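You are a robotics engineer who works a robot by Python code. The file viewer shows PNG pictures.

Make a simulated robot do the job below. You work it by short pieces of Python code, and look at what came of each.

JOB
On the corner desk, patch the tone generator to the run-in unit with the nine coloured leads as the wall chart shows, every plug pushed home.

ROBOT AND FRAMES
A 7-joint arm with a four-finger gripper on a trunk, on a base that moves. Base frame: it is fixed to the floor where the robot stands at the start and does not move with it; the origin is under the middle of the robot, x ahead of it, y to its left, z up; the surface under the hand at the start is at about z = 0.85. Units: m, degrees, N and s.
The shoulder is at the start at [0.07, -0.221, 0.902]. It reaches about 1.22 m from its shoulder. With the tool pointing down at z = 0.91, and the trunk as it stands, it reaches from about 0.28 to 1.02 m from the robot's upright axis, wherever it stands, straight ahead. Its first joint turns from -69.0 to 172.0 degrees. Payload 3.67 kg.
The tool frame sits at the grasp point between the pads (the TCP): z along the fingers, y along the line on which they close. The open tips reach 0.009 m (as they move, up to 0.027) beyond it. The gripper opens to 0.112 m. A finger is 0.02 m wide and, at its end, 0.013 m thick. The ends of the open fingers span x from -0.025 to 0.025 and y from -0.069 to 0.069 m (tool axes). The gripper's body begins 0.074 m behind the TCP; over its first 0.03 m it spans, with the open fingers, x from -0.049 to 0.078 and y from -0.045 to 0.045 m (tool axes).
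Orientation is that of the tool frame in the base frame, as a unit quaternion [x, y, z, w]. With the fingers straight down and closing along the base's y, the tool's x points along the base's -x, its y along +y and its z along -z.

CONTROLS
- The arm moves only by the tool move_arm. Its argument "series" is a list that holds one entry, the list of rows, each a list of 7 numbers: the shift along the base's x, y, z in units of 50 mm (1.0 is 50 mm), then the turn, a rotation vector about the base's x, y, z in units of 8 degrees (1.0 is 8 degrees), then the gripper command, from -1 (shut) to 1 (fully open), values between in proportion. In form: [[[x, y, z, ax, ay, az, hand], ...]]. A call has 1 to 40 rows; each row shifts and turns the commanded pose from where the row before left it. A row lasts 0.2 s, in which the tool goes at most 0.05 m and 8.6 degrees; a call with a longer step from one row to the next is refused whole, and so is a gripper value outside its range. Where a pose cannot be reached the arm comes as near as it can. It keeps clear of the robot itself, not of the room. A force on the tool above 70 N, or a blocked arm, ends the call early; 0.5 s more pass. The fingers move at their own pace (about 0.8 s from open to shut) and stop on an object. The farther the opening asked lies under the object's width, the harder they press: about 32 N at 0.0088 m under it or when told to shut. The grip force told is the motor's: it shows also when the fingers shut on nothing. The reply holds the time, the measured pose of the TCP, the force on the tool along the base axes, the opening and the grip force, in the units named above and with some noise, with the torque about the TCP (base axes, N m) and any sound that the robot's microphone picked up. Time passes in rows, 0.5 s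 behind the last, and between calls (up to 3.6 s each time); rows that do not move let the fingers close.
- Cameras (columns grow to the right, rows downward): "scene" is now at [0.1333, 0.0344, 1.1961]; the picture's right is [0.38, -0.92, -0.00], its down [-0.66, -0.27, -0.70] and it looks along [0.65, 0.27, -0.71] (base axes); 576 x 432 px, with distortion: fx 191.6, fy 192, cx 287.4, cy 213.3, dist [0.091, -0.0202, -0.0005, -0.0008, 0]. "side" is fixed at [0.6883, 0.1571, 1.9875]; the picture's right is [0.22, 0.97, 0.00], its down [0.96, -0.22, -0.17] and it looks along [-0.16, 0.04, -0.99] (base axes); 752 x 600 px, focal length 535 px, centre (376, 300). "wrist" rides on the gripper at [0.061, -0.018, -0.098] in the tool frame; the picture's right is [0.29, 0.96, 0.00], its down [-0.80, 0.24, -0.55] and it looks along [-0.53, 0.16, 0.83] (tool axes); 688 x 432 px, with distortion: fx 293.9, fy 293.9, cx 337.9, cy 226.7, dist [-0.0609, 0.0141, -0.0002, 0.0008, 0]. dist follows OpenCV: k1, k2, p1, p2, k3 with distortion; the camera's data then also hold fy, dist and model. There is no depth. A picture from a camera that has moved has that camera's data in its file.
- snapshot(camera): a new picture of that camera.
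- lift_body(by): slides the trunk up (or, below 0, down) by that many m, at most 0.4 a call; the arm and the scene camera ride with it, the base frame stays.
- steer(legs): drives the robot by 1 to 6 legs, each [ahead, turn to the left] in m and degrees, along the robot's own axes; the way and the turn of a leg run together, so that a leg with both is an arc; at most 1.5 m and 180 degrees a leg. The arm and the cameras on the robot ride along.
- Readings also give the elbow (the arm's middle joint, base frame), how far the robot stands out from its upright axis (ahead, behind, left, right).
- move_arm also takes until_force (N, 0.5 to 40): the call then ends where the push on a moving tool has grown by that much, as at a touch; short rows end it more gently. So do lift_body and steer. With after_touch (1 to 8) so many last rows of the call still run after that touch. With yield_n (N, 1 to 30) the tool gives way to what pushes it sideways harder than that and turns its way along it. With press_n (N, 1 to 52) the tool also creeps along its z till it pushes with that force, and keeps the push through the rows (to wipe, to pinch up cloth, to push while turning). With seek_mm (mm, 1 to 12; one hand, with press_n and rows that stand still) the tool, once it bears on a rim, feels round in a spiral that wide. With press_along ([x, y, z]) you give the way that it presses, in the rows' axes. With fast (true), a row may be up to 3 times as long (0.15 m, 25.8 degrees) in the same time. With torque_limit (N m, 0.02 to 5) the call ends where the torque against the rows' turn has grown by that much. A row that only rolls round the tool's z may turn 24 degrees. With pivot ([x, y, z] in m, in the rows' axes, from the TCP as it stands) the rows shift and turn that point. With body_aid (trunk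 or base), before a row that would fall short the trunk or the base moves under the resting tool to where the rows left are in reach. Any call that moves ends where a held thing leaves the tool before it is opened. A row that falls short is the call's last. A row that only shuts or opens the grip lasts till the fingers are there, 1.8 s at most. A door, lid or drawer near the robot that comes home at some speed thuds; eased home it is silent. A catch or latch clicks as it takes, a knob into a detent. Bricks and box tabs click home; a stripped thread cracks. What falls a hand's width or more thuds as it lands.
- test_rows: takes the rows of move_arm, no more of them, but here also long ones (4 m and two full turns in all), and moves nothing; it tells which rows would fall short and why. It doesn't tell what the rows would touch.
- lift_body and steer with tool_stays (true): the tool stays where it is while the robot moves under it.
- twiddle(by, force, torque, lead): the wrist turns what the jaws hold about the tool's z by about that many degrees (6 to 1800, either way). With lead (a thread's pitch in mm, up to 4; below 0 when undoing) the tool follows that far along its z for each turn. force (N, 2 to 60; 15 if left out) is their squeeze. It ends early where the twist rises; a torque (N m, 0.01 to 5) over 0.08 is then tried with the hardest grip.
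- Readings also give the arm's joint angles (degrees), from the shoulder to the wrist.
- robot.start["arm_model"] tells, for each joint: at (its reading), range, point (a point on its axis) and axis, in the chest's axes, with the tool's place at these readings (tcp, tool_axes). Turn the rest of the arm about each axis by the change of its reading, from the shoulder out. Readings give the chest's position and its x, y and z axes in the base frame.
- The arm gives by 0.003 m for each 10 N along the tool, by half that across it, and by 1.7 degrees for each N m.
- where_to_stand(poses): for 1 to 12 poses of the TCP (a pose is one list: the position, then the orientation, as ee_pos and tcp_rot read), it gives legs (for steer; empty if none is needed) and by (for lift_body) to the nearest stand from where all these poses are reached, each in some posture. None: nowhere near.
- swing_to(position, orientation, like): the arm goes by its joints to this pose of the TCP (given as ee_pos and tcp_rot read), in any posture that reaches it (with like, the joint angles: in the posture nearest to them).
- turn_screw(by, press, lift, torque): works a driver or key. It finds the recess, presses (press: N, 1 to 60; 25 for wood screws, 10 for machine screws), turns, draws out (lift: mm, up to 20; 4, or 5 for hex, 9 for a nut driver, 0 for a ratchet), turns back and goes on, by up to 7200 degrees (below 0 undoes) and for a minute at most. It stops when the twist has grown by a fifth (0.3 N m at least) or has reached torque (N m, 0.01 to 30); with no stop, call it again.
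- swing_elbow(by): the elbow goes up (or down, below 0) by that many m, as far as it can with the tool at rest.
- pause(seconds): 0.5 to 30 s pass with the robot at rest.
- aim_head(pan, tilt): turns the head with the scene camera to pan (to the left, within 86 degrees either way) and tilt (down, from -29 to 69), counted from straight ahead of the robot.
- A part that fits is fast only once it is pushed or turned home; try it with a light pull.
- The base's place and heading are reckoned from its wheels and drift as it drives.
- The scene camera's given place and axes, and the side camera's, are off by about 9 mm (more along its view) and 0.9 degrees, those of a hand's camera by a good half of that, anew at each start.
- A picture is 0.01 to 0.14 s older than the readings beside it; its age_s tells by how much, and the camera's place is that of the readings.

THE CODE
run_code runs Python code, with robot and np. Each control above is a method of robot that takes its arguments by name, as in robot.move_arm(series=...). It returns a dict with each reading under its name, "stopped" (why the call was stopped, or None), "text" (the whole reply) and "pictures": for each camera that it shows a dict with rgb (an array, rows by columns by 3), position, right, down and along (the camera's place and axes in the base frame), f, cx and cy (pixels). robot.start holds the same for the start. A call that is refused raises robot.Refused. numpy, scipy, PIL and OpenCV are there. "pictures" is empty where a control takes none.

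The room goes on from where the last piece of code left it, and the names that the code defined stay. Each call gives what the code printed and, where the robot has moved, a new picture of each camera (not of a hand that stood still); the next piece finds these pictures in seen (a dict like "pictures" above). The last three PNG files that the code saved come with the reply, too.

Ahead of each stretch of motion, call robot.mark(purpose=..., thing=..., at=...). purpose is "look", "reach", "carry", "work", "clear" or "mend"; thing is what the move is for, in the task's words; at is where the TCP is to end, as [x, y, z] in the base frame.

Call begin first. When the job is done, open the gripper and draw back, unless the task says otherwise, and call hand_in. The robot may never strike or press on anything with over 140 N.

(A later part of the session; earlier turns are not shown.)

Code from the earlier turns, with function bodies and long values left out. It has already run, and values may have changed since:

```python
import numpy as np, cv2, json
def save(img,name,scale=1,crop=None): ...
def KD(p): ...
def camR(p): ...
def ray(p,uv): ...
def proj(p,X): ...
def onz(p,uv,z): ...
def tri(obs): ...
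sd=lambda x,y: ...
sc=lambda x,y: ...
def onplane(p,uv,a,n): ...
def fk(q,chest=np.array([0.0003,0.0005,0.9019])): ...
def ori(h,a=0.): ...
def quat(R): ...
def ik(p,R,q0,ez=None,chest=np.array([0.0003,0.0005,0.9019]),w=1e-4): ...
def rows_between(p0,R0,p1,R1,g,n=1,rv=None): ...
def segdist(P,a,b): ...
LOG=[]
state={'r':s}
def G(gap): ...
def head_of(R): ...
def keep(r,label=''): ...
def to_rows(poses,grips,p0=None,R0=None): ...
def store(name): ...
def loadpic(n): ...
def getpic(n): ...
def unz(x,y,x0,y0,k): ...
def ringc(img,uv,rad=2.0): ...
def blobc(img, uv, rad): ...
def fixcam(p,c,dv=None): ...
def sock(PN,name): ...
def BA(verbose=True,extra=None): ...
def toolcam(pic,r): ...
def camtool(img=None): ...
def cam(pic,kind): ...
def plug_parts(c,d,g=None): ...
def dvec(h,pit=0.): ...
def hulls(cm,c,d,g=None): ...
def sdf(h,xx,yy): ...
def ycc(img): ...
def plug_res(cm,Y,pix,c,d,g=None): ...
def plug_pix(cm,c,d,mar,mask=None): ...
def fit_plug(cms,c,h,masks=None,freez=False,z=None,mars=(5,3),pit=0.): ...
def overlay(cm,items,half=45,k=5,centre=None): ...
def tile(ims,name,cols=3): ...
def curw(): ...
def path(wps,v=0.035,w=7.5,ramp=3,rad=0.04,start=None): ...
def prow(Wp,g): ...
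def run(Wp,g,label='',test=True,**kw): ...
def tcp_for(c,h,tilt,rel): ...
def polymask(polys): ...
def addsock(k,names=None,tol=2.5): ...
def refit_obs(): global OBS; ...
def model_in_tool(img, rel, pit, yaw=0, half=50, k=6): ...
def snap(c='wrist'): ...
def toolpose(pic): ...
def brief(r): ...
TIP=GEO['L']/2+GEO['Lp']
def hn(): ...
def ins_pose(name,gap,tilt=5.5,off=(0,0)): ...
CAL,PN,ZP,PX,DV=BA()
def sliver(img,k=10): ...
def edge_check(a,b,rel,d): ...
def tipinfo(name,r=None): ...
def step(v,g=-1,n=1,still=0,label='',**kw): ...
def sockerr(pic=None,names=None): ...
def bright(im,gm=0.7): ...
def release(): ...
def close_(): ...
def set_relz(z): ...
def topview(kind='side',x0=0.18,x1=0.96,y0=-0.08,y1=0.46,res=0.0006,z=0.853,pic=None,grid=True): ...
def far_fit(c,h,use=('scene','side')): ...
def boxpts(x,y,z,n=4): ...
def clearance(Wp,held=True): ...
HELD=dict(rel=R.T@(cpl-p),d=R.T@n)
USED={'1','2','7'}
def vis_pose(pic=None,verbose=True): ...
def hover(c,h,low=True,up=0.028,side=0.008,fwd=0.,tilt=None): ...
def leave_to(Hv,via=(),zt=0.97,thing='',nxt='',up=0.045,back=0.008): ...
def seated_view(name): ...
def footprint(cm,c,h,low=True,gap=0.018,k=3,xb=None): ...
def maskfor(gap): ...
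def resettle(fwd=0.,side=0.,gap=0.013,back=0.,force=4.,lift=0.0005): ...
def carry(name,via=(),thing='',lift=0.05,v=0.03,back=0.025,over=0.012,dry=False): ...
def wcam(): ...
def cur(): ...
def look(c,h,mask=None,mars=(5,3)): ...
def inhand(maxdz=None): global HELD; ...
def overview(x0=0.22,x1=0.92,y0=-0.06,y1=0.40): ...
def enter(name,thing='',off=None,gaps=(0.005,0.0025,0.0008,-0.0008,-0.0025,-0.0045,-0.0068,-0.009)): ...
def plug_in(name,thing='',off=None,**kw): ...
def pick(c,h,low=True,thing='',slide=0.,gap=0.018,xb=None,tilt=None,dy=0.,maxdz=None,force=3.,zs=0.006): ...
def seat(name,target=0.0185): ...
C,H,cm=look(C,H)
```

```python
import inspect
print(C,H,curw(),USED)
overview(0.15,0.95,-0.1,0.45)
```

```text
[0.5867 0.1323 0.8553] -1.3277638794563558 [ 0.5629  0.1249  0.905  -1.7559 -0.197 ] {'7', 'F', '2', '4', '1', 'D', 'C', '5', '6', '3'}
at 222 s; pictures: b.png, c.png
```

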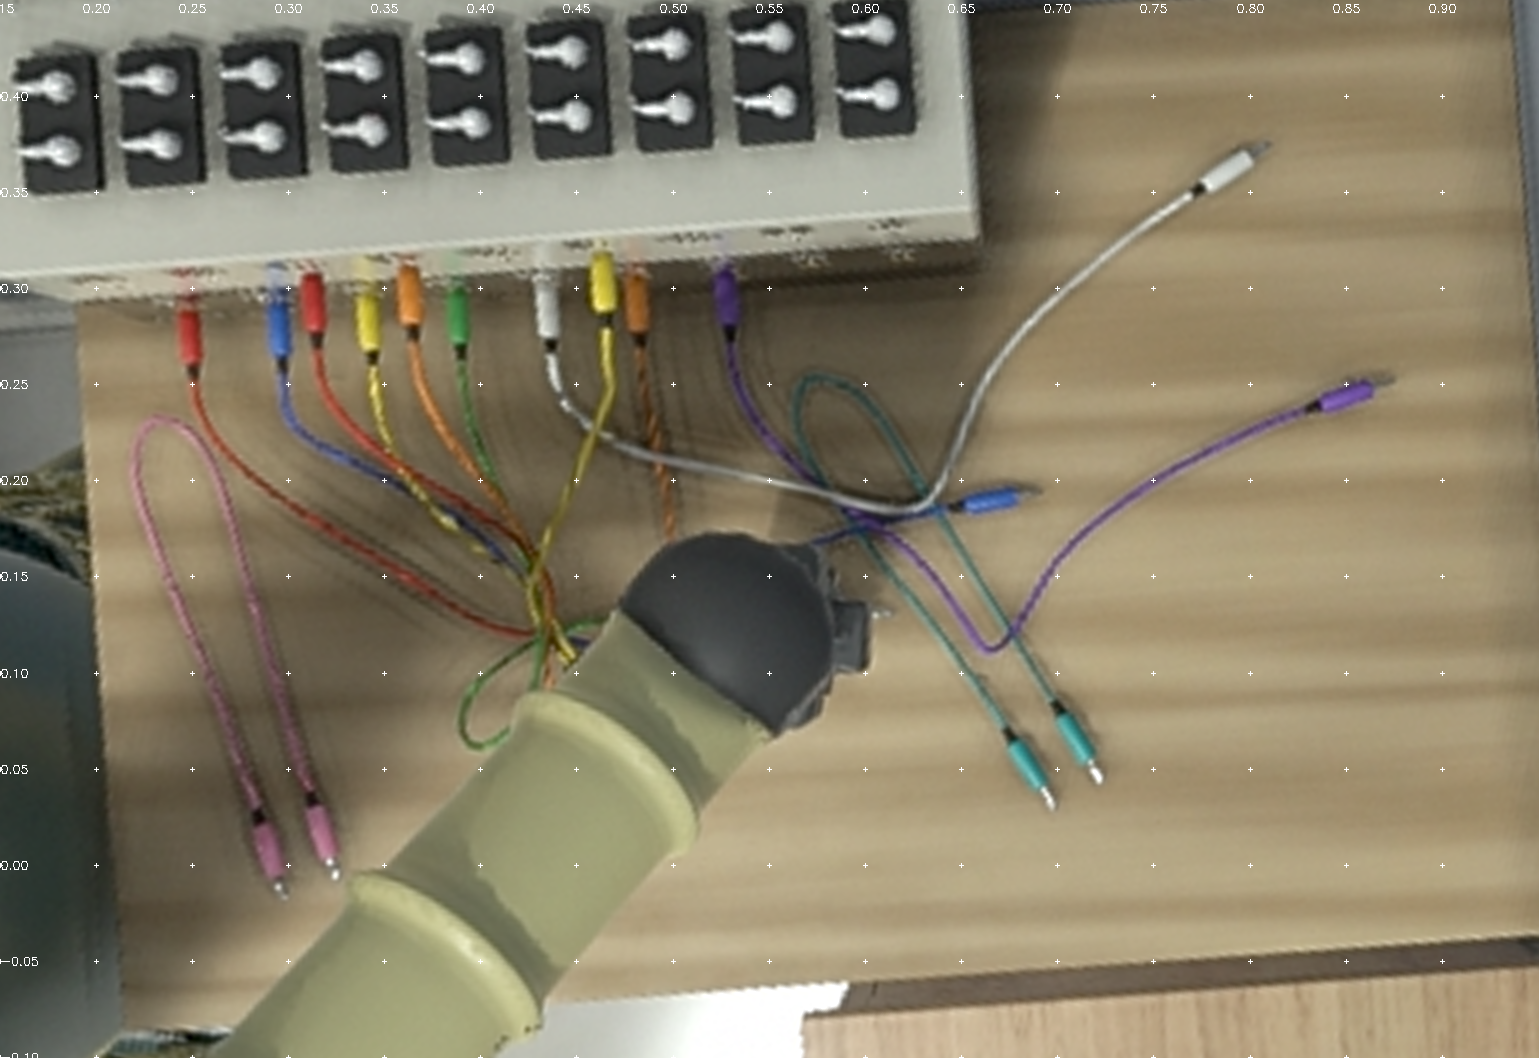

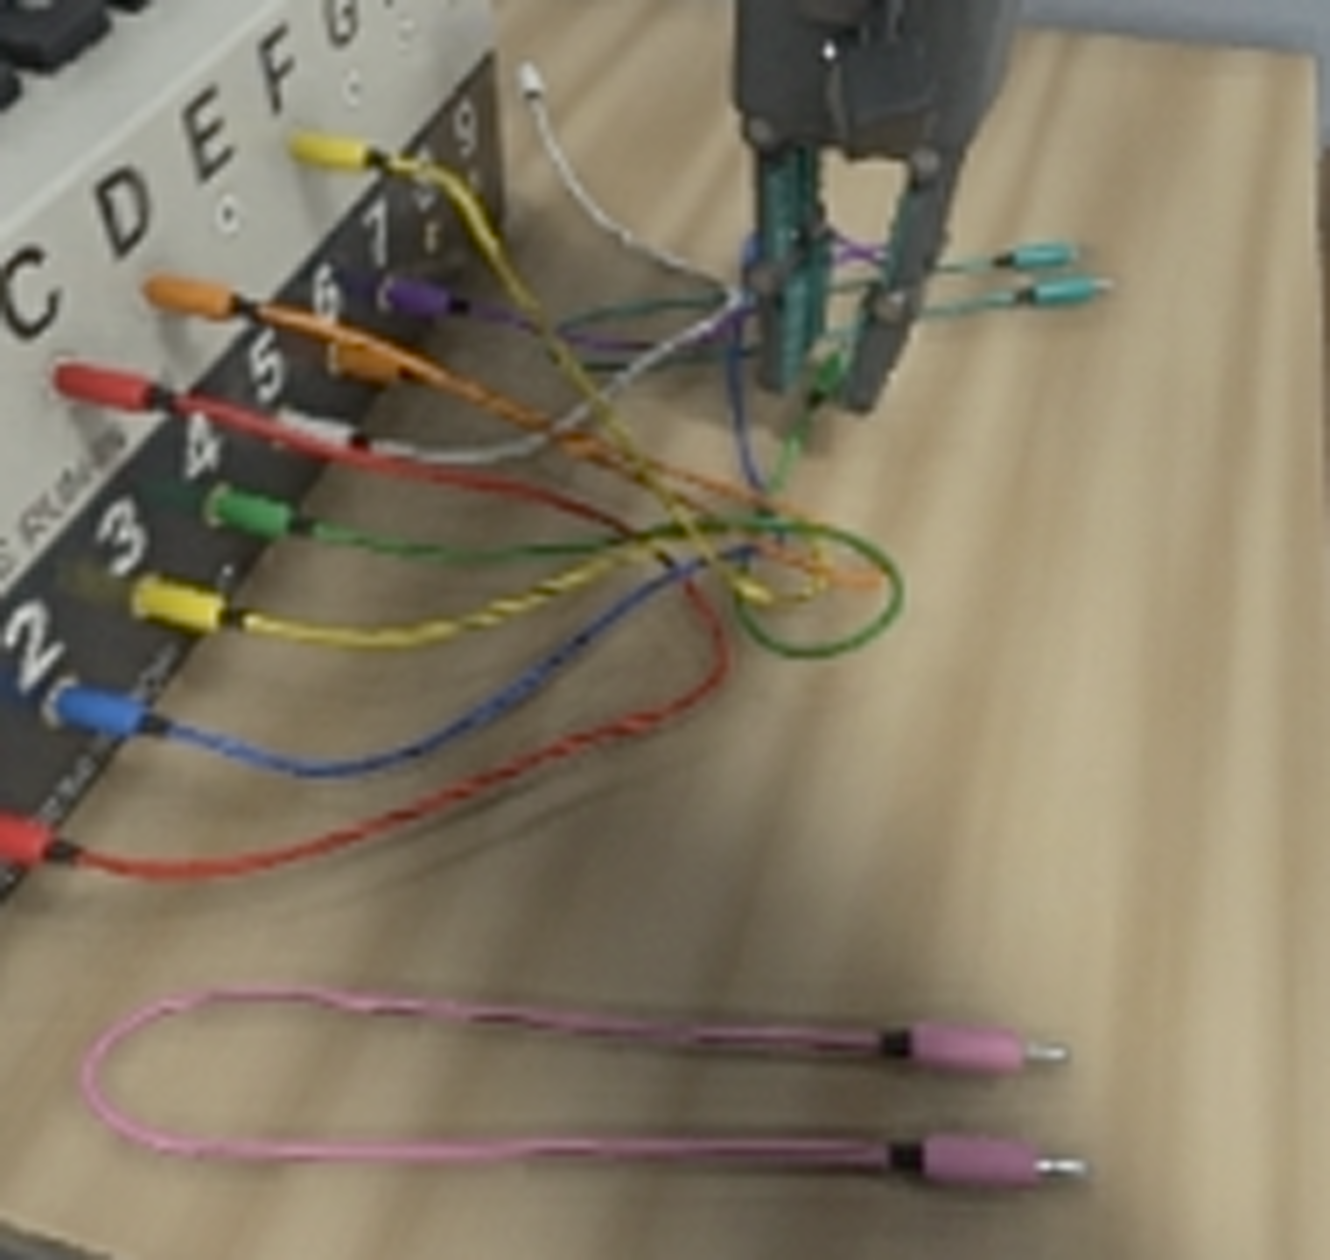

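```python
C,H,cm=look(C,H)
tile([footprint(cm,C,H,False,k=3)],'a.png')
```

```text
plug [0.5867 0.1323 0.8553] h -1.3 err 4.6 moved [-0.  0.  0.] in tool [-0.0237  0.0082  0.0496]
at 222 s; pictures: a.png
```

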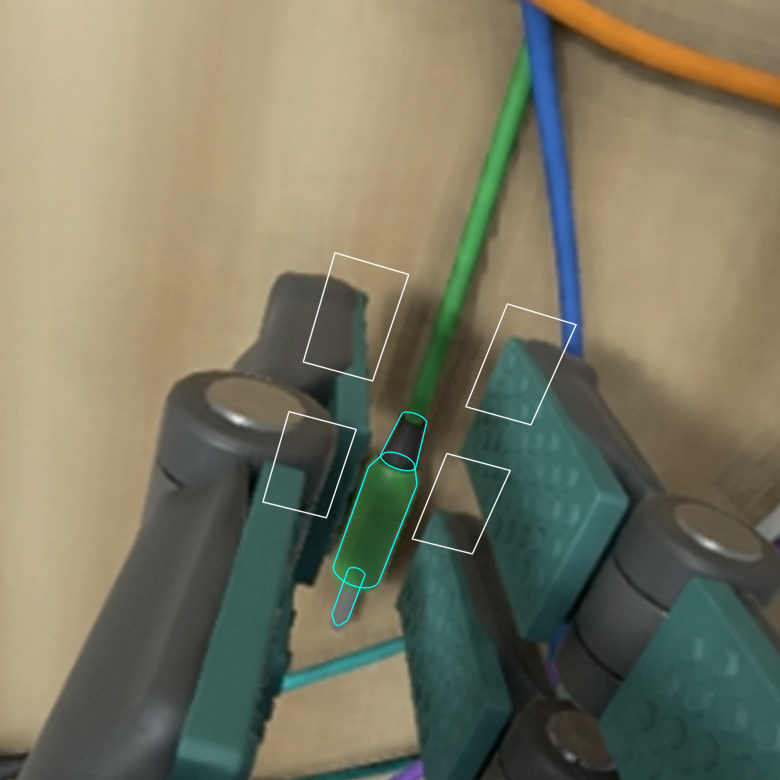

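```python
ok=pick(C,H,False,'green lead second plug',gap=0.0155,dy=0.001);print(ok,HELD)
```

```text
t 224.8 pos [0.5665 0.1313 0.8772] (ee-0.3+0.8+0.1) h -1.7 tilt -0.2 roll -0.1 F [-0.2, 0.3, 0.6] T [0.05, -0.01, -0.01] gap 0.0156 grip 0.0 stop: stopped in row 11: the force on the tool changed by as much as was asked; the commanded pose now lies on the row's line, as far along as the tool got
   q [155.2, -1.9, 42.7, 109.1, -19.1, -52.8, 54.1] elz 1.36 chz 0.903 {'stopped in row 11': "the force on the tool changed by as much as was asked; the commanded pose now lies on the row's line, as far along as the tool got"}
   touch dz 0.7
   in hand [-21.49     1.8114  21.8996] yaw 1.3 err 3.3 moved [1.3 0.1 0. ]
   z by vision 21.9 by touch 21.5
rel [-21.418    0.5     21.7933]
t 225.3 pos [0.5666 0.1312 0.877 ] (ee-0.3+0.8+0.1) h -1.7 tilt -0.2 roll -0.1 F [0.4, 0.3, 0.4] T [0.01, -0.02, 0.01] gap 0.0101 grip 31.7 stop: None
   q [155.2, -1.9, 42.7, 109.1, -19.1, -52.8, 54.1] elz 1.36 chz 0.903 {'mean force': [-0.29, -0.23, 0.23]}
True {'rel': array([-0.0214,  0.0005,  0.0218]), 'd': array([-1.,  0.,  0.])}
at 225 s; pictures: scene, wrist, side, a.png
```

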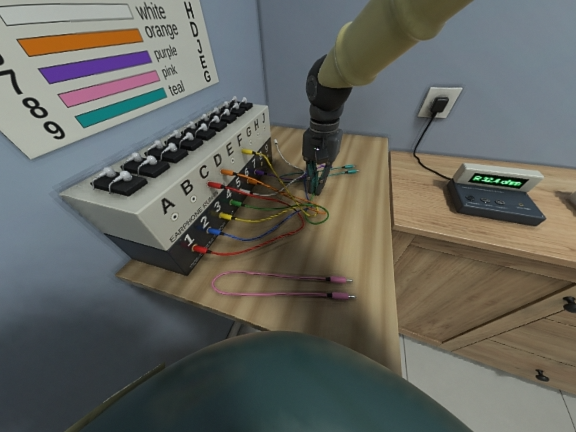

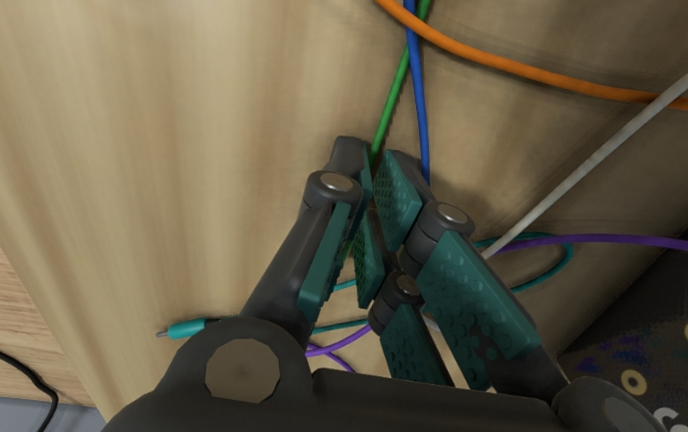

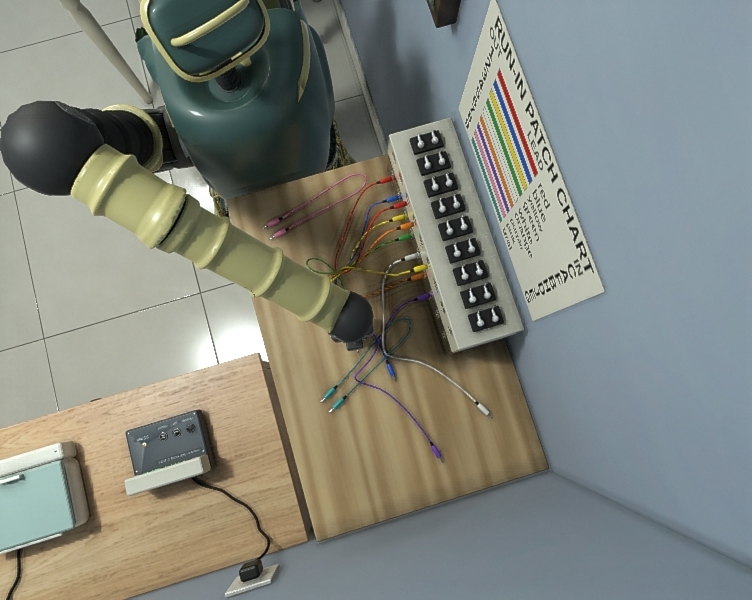

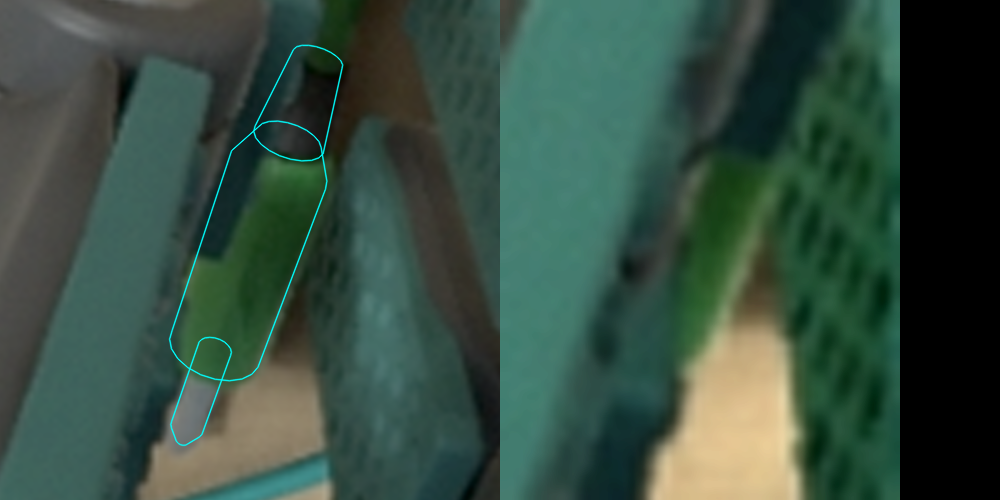

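```python
c0=curw()
robot.mark(purpose='carry',thing='green lead second plug to socket B',at=ins_pose('B',0.008,0)[:3].tolist())
Wp=path([c0+[0,0,0.025,0,0],[0.53,0.05,0.925,10,0],[0.44,0.03,0.98,45,0]],v=0.03,rad=0.04)
r=run(Wp,-1,'sweep');overview(0.15,0.85,-0.08,0.36)
tile([state['sl'],sliver(snap()['rgb'])],'a.png')
```

```text
t 228.0 pos [0.4393 0.0299 0.981 ] (ee+0.5+0.4+0.3) h 44.9 tilt 0.3 roll -0.1 F [-0.2, 0.4, 0.1] T [0.02, 0.0, 0.03] gap 0.0095 grip 32.1 stop: None
   q [155.5, 24.3, 62.5, 123.6, -35.4, -69.8, 28.8] elz 1.34 chz 0.903 {}
at 228 s; pictures: scene, wrist, side, b.png, c.png, a.png
```

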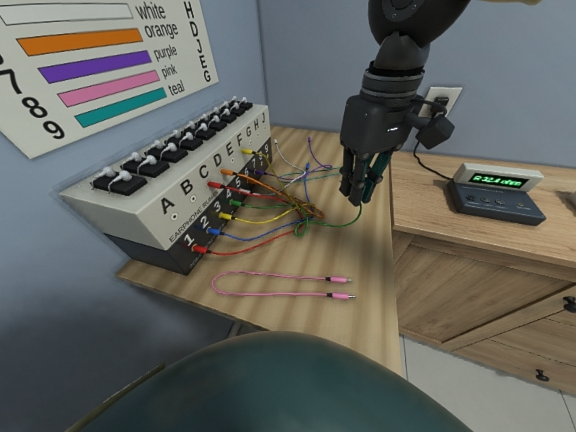

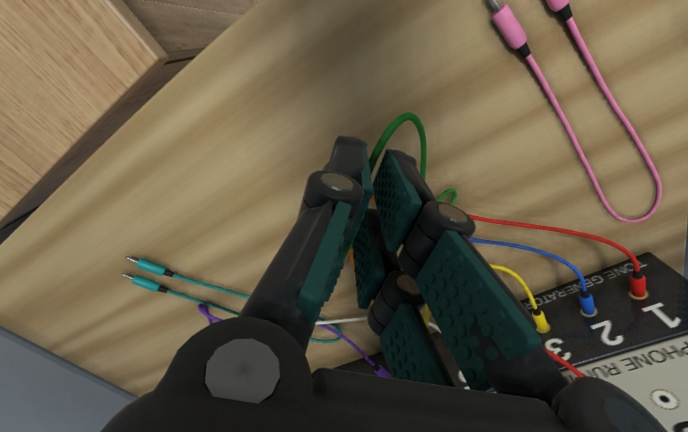

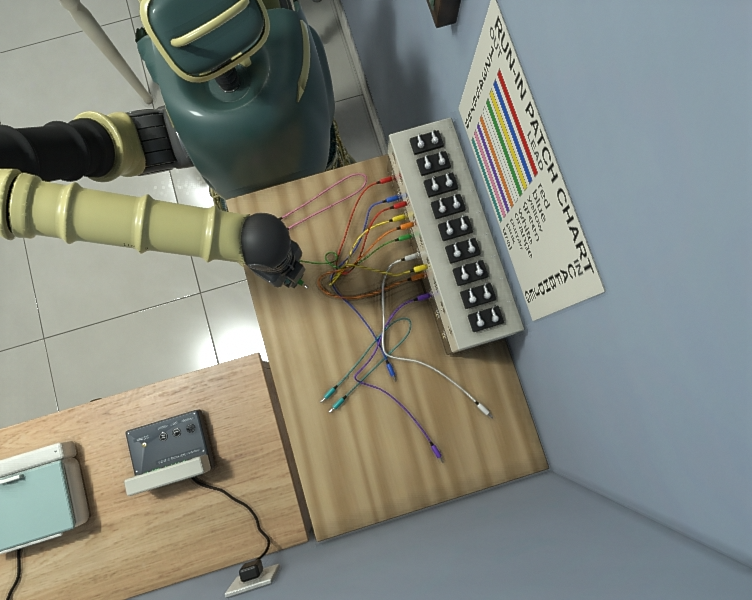

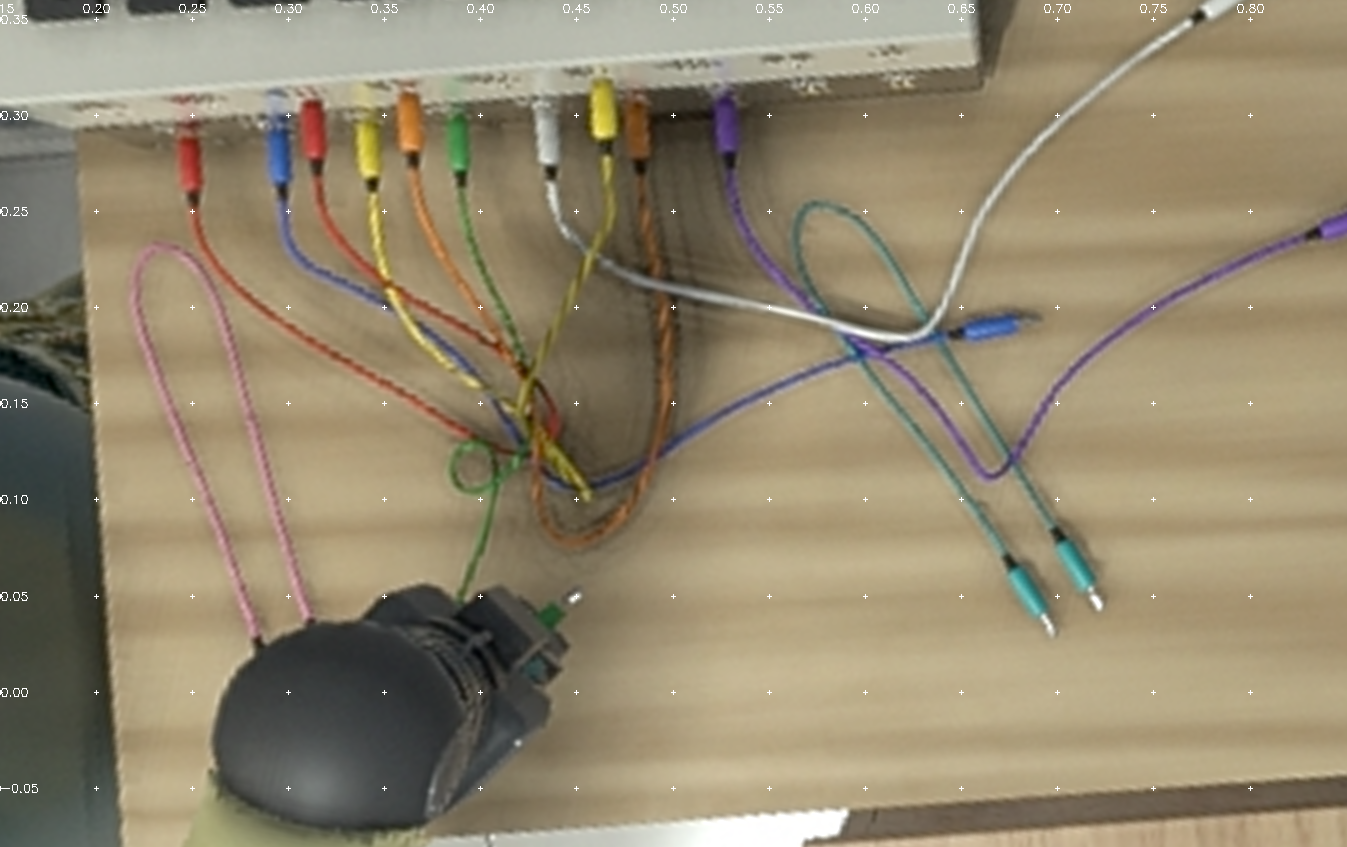

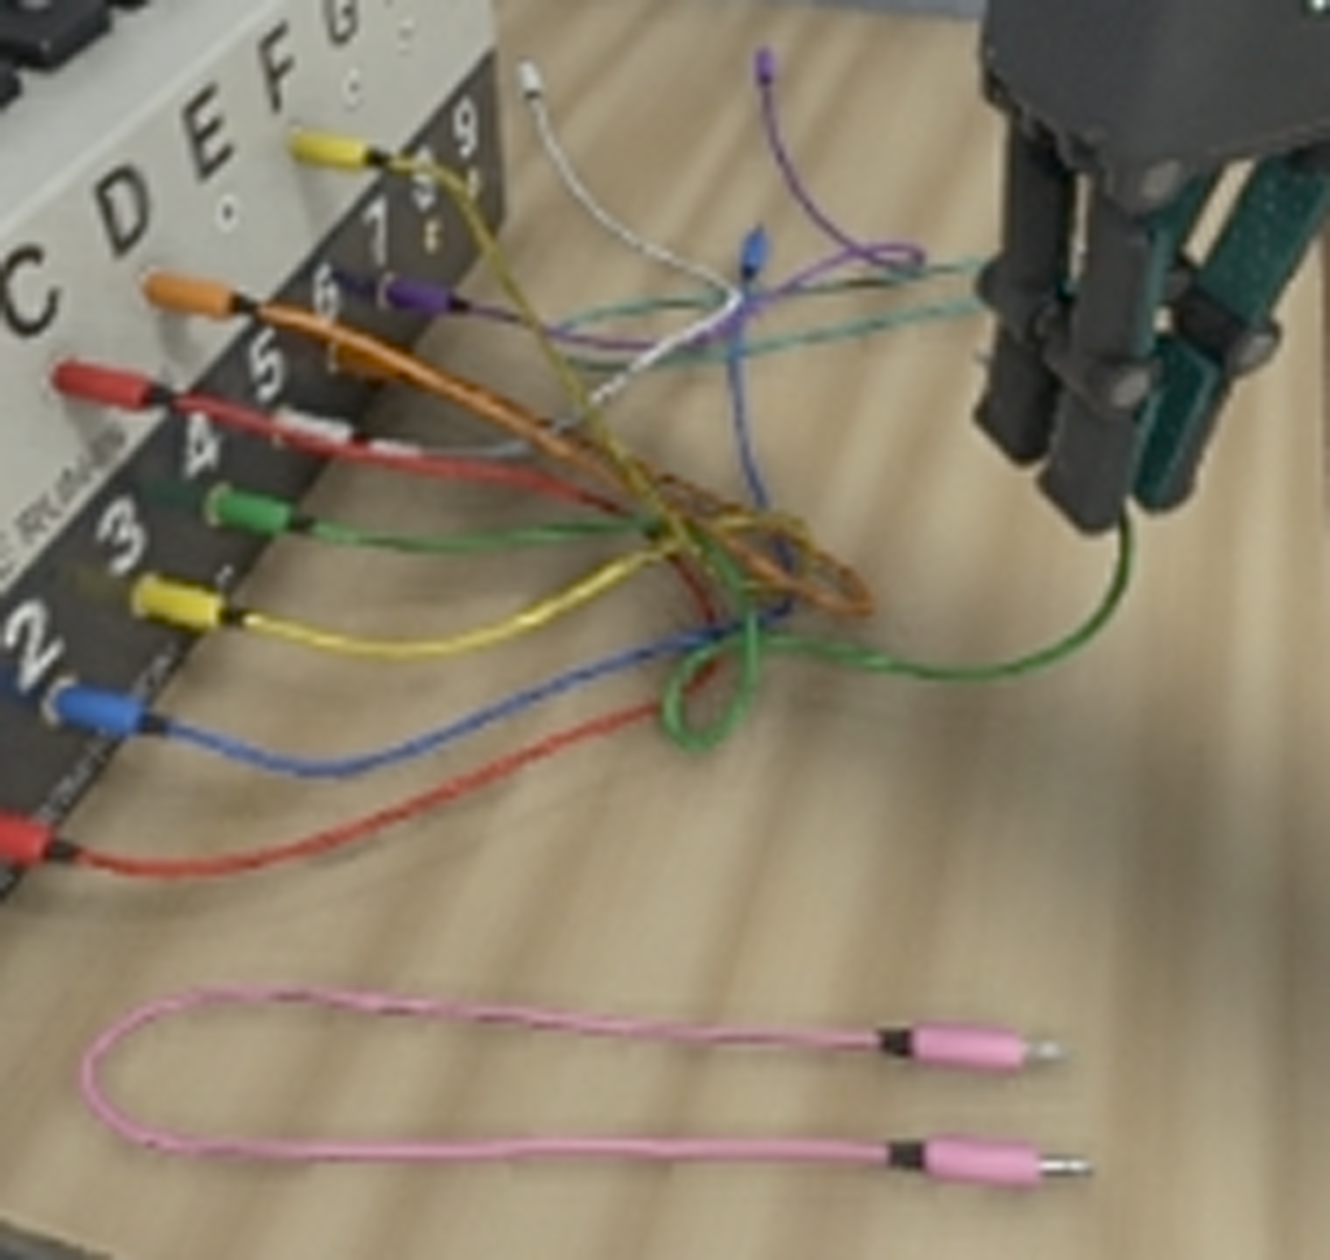

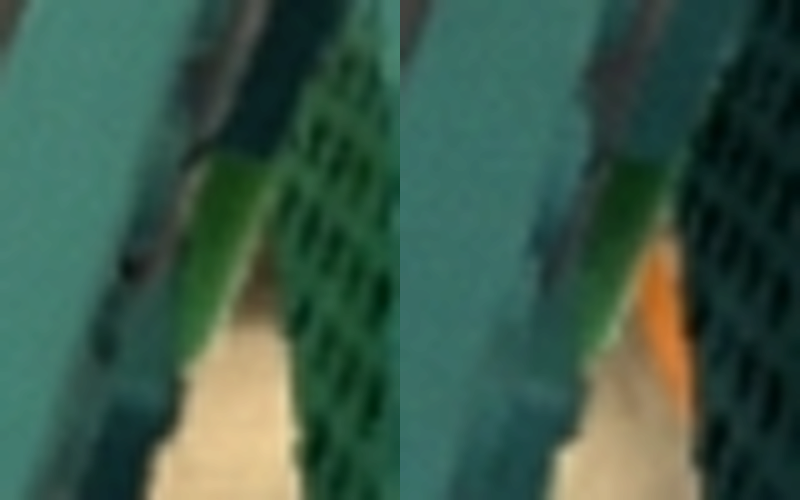

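```python
r=carry('B',[[0.35,0.11,1.01,85,0]],thing='green lead second plug to socket B',lift=0,over=0.005)
```

```text
clear [124 127 131 136 141 143 120  94  67  40  17   4  -1] tilt 0.0
t 231.0 pos [0.3123 0.2311 0.9962] (ee+0.2+1.1+0.5) h 94.3 tilt -0.3 roll 0.3 F [0.7, -0.3, -0.3] T [-0.04, -0.04, 0.01] gap 0.0095 grip 31.8 stop: None
   q [149.0, 4.9, 84.7, 114.4, -33.1, -71.0, 1.7] elz 1.35 chz 0.903 {}
   vis: cam->true [0.1 0.6 0. ] ee->true [-0.2 -1.5 -1. ] [('E', [0.0, -0.1])]
   tip depth -8.8 u 0.6 z -2.2 | Fn -0.3 Fu 0.7 Fz -0.3 Tu -0.04 Tz 0.01
at 231 s; pictures: scene, wrist, side, a.png
```

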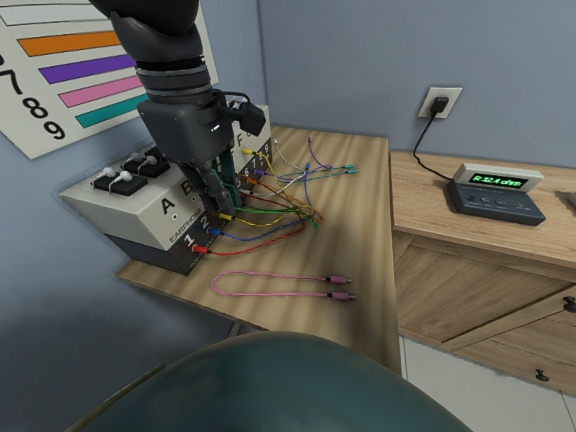

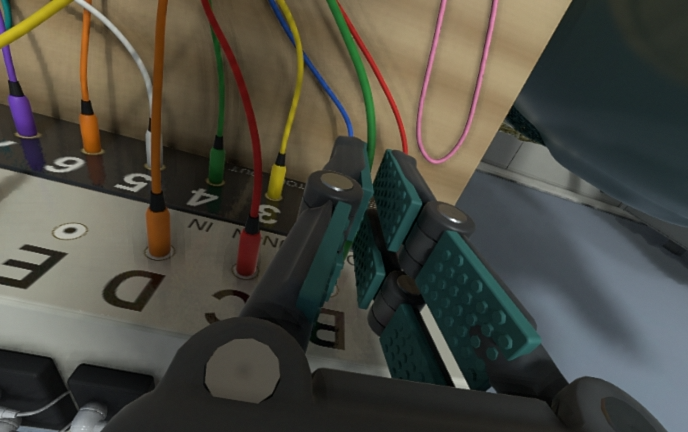

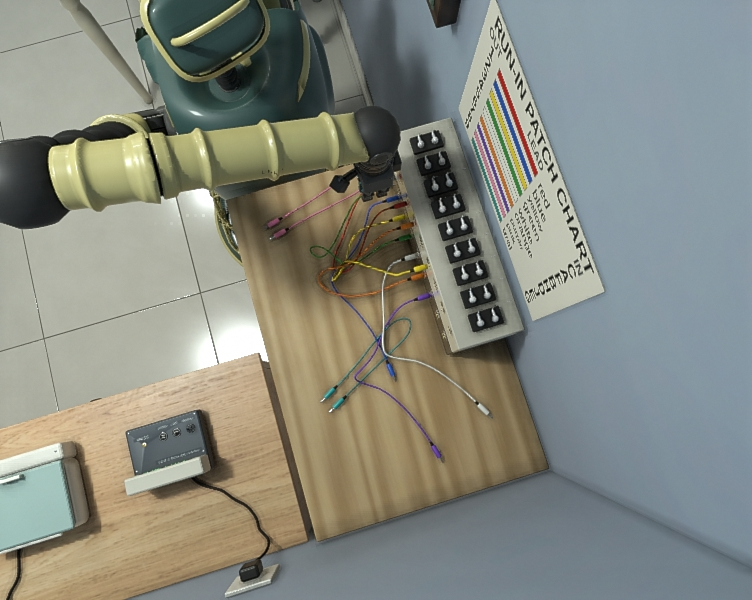

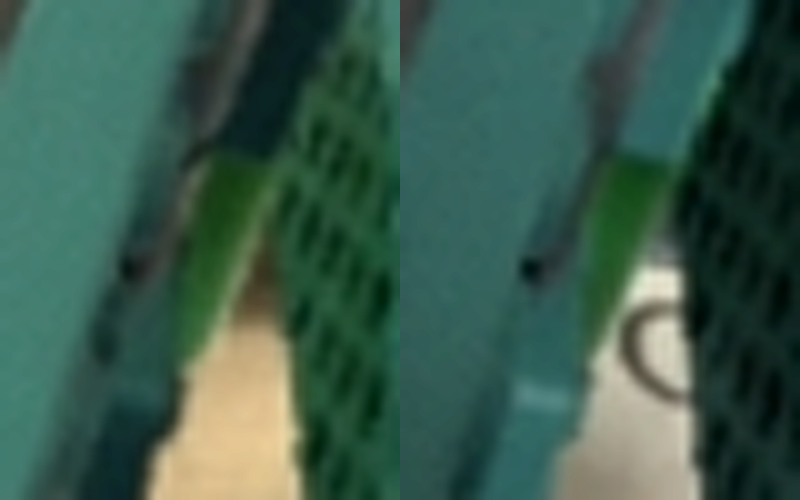

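```python
ok=plug_in('B','green lead second plug into socket B',off=(-0.0002,-0.0005))
```

```text
t 232.9 pos [0.311  0.2405 0.9967] (ee+0.4-0.3+0.4) h 94.5 tilt -0.0 roll -0.1 F [0.3, -2.2, -0.9] T [-0.09, 0.02, 0.02] gap 0.0095 grip 31.7 stop: stopped in row 7: the force on the tool changed by as much as was asked; the commanded pose now lies on the row's line, as far along as the tool got
   q [148.9, 4.0, 85.1, 113.6, -33.4, -70.9, 2.2] elz 1.35 chz 0.903 {'stopped in row 7': "the force on the tool changed by as much as was asked; the commanded pose now lies on the row's line, as far along as the tool got"}
   tip depth 1.2 u 0.0 z -0.9 | Fn -2.2 Fu 0.1 Fz -0.9 Tu -0.09 Tz 0.02
CHECK
at 233 s; pictures: scene, wrist, side, a.png
```

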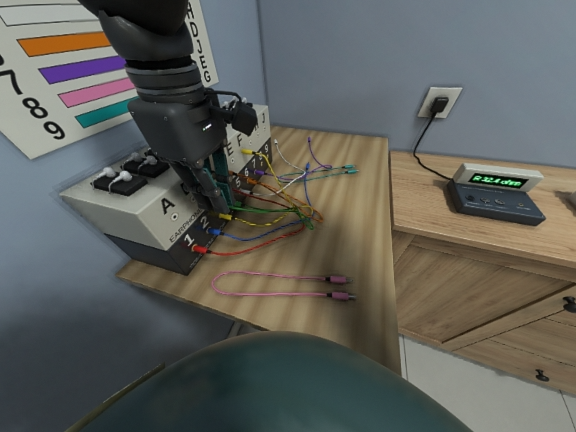

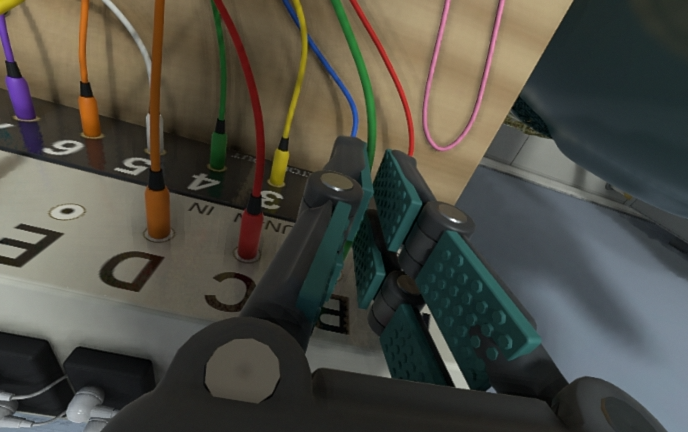

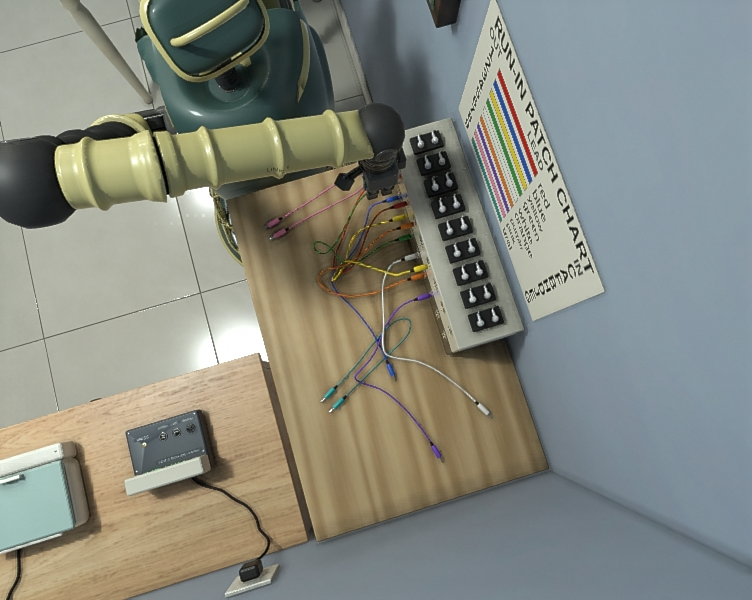

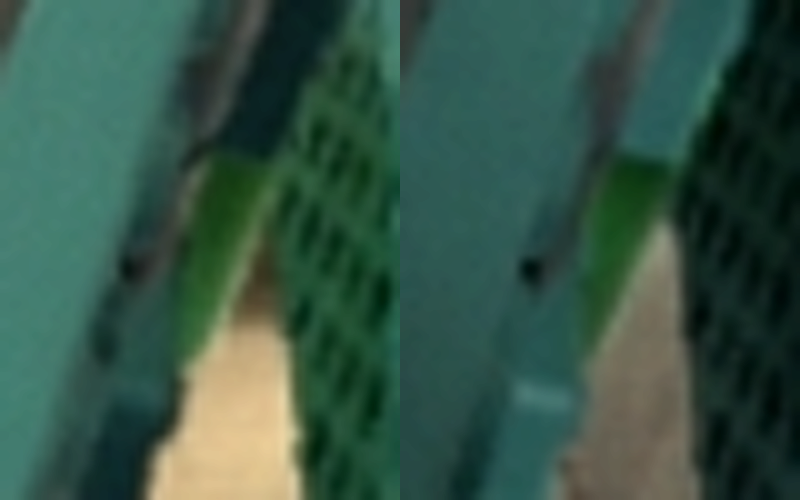

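```python
r=keep(robot.pause(seconds=0.6),'pause');print(r['mean force'],r['ft_torque'],TIP)
n=dvec(hn());u=dvec(hn()-90)
last=None
for lab,rr in LOG:
    if lab.startswith('pre'): last=lab[3:]
    if last in('B','C','D','F') and (lab.startswith('pre') or lab in('enter','push','pull','pause')):
        e=np.array(rr['ee_pos'])-sock(PN,last);F=np.array(rr.get('mean force',rr['force']))
        print(last,lab,'ee n %.1f u %.1f z %.1f'%(e@n*1000,e@u*1000,e[2]*1000),'Fn %.1f Fu %.1f Fz %.1f'%(F@n,F@u,F[2]),np.round(rr['ft_torque'],2),rr.get('heard'))
vis_pose();tipinfo('B')
pic=snap();save(bright(pic['rgb']),'b.png',5,(200,150,440,370))
```

```text
t 233.5 pos [0.3109 0.2404 0.9966] (ee+0.5-0.2+0.5) h 94.4 tilt -0.0 roll -0.1 F [-0.4, -2.0, -0.9] T [-0.05, -0.01, -0.02] gap 0.0095 grip 31.3 stop: None
   q [148.9, 4.0, 85.1, 113.6, -33.4, -70.9, 2.2] elz 1.35 chz 0.903 {'mean force': [-0.09, -1.47, -1.13]}
[-0.09, -1.47, -1.13] [-0.05, -0.01, -0.02] 0.02675
C preC ee n -56.5 u -1.6 z 22.5 Fn 0.0 Fu -0.1 Fz -1.1 [0.   0.01 0.  ] None
C enter ee n -41.2 u 0.6 z 21.6 Fn -2.2 Fu -2.0 Fz -4.0 [-0.22  0.05  0.08] None
C push ee n -35.6 u 0.7 z 22.9 Fn -15.4 Fu -4.2 Fz 0.8 [-0.3   0.05  0.15] snap
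C pull ee n -35.9 u 0.5 z 22.5 Fn 2.8 Fu -1.2 Fz -3.3 [-0.05  0.02  0.06] None
D preD ee n -55.4 u 1.4 z 22.6 Fn -0.7 Fu -0.1 Fz -0.2 [ 0.   -0.02  0.  ] None
D enter ee n -41.1 u 0.7 z 20.2 Fn -4.2 Fu 2.8 Fz 1.1 [-0.06 -0.09 -0.08] None
D push ee n -33.5 u 0.2 z 21.8 Fn -13.2 Fu 0.5 Fz 0.2 [-0.25 -0.02  0.  ] snap
D pull ee n -33.7 u 0.1 z 21.4 Fn 3.2 Fu 2.7 Fz -2.2 [ 0.01 -0.06 -0.09] None
F preF ee n -57.2 u 1.2 z 22.7 Fn 0.4 Fu -0.8 Fz -0.2 [-0.03 -0.01 -0.01] None
F enter ee n -42.0 u -0.6 z 22.3 Fn -2.4 Fu 0.3 Fz -1.5 [-0.18  0.02  0.03] None
F push ee n -35.6 u 0.3 z 21.6 Fn -14.4 Fu -3.8 Fz -0.1 [-0.26  0.07  0.16] snap
F pull ee n -35.9 u 0.2 z 21.2 Fn 1.9 Fu -1.9 Fz -0.2 [0.02 0.05 0.09] None
B preB ee n -55.3 u 1.7 z 20.9 Fn -0.3 Fu 0.7 Fz -0.3 [-0.04 -0.04  0.01] None
B enter ee n -47.2 u 1.2 z 21.3 Fn -2.2 Fu 0.1 Fz -0.9 [-0.09  0.02  0.02] None
B pause ee n -47.2 u 1.2 z 21.3 Fn -1.5 Fu -0.2 Fz -1.1 [-0.05 -0.01 -0.02] None
   vis: cam->true [-1.2  0.3  0. ] ee->true [-0.5  0.2 -0.5] [('E', [0.0, 0.0])]
   tip depth 1.1 u -0.0 z -1.0 | Fn -1.5 Fu -0.2 Fz -1.1 Tu -0.05 Tz -0.02
at 234 s; pictures: scene, wrist, side, b.png
```

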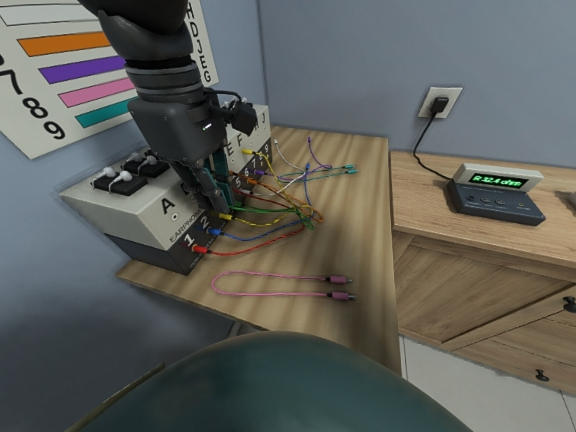

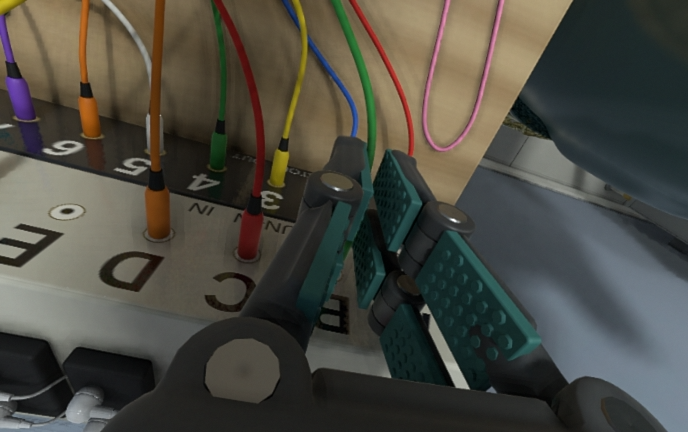

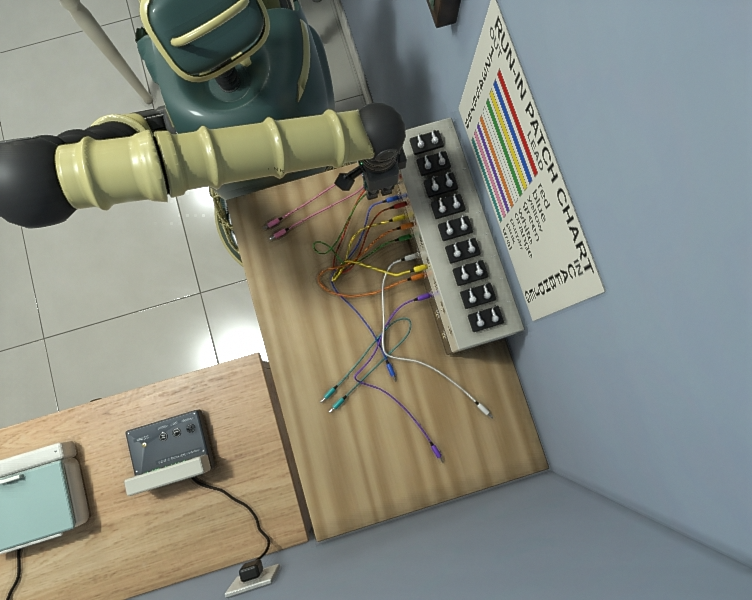

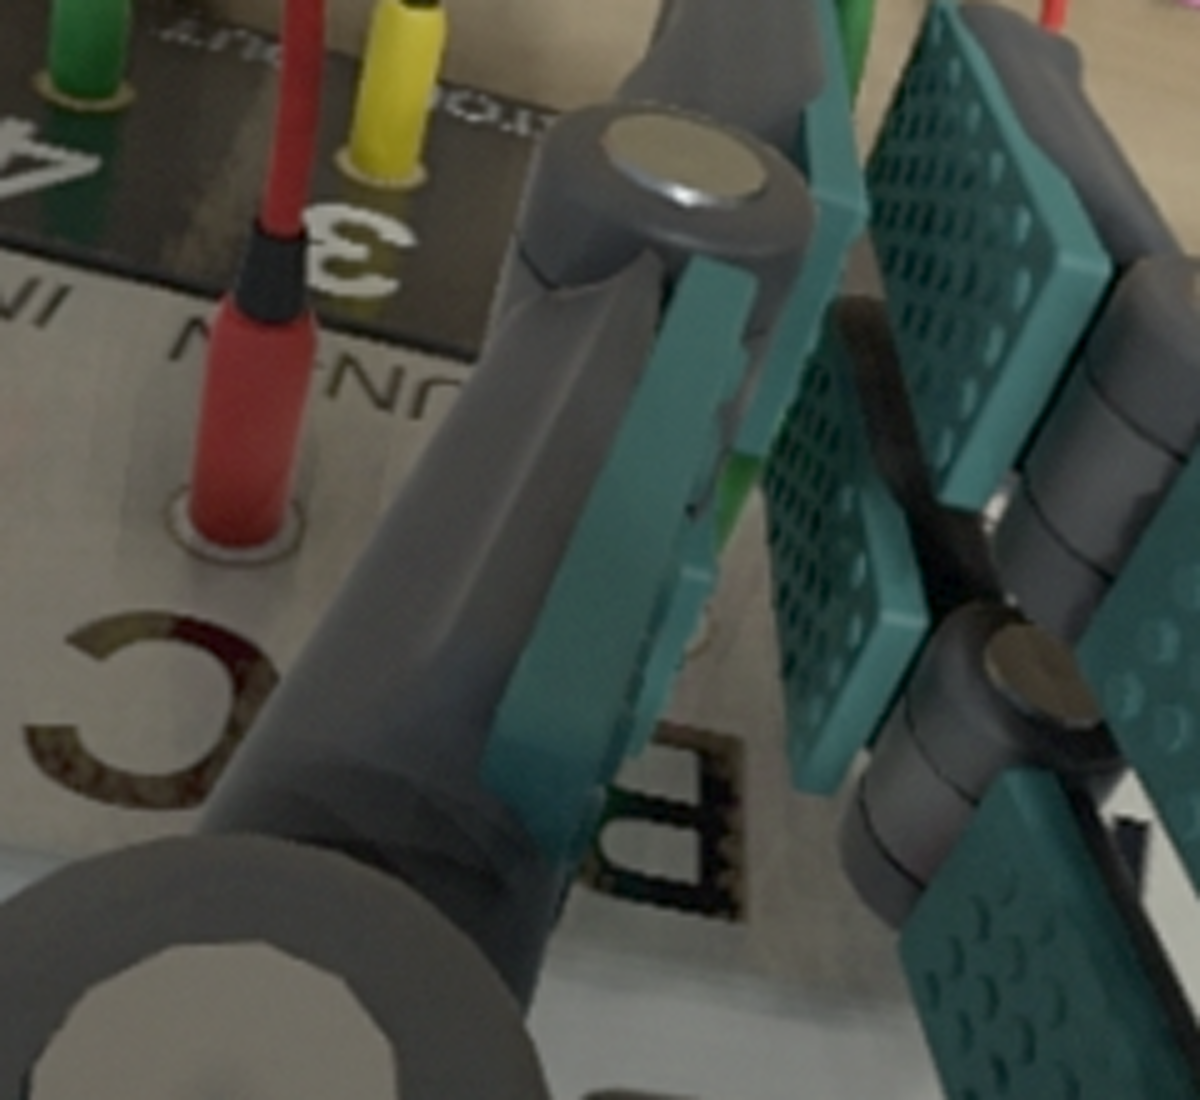

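```python
ok=plug_in('B','green lead second plug into socket B',off=(-0.0009,-0.0011),gaps=(-0.0003,-0.001,-0.0025,-0.0045,-0.0068,-0.009))
```

```text
t 235.0 pos [0.3098 0.2467 0.996 ] (ee-0.4+0.9+0.7) h 94.1 tilt 0.1 roll 0.0 F [1.0, -4.0, -2.1] T [-0.17, -0.09, -0.06] gap 0.0095 grip 32.3 stop: None
   q [149.0, 3.2, 85.0, 112.9, -33.2, -70.7, 2.4] elz 1.35 chz 0.903 {}
   tip depth 7.6 u -0.5 z -1.5 | Fn -4.1 Fu 0.7 Fz -2.1 Tu -0.18 Tz -0.06
   tip depth 7.6 u -0.5 z -1.5 | Fn -4.1 Fu 0.7 Fz -2.1 Tu -0.18 Tz -0.06
t 236.6 pos [0.3099 0.2541 0.9954] (ee-0.6+0.5+1.1) h 94.0 tilt -0.4 roll -0.0 F [2.8, -16.5, -1.6] T [-0.42, -0.03, -0.1] gap 0.0095 grip 31.2 stop: None
   q [149.2, 2.2, 85.0, 112.0, -33.0, -71.1, 2.3] elz 1.35 chz 0.902 {'mean force': [3.66, -16.47, -1.57], 'heard': 'snap'}
   tip depth 14.8 u 0.3 z -2.4 | Fn -16.7 Fu 2.5 Fz -1.6 Tu -0.42 Tz -0.10
t 237.7 pos [0.3088 0.2531 0.9955] (ee+0.3+1.1+0.5) h 93.9 tilt 0.3 roll -0.2 F [4.4, 7.0, -2.9] T [0.04, -0.13, -0.19] gap 0.0095 grip 32.0 stop: None
   q [149.3, 2.8, 85.0, 112.6, -33.1, -70.2, 2.6] elz 1.35 chz 0.903 {'mean force': [2.84, 4.28, -2.62]}
   tip depth 14.1 u -0.7 z -1.7 | Fn 4.1 Fu 3.1 Fz -2.6 Tu 0.03 Tz -0.19
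HOME
at 238 s; pictures: scene, wrist, side, a.png
```

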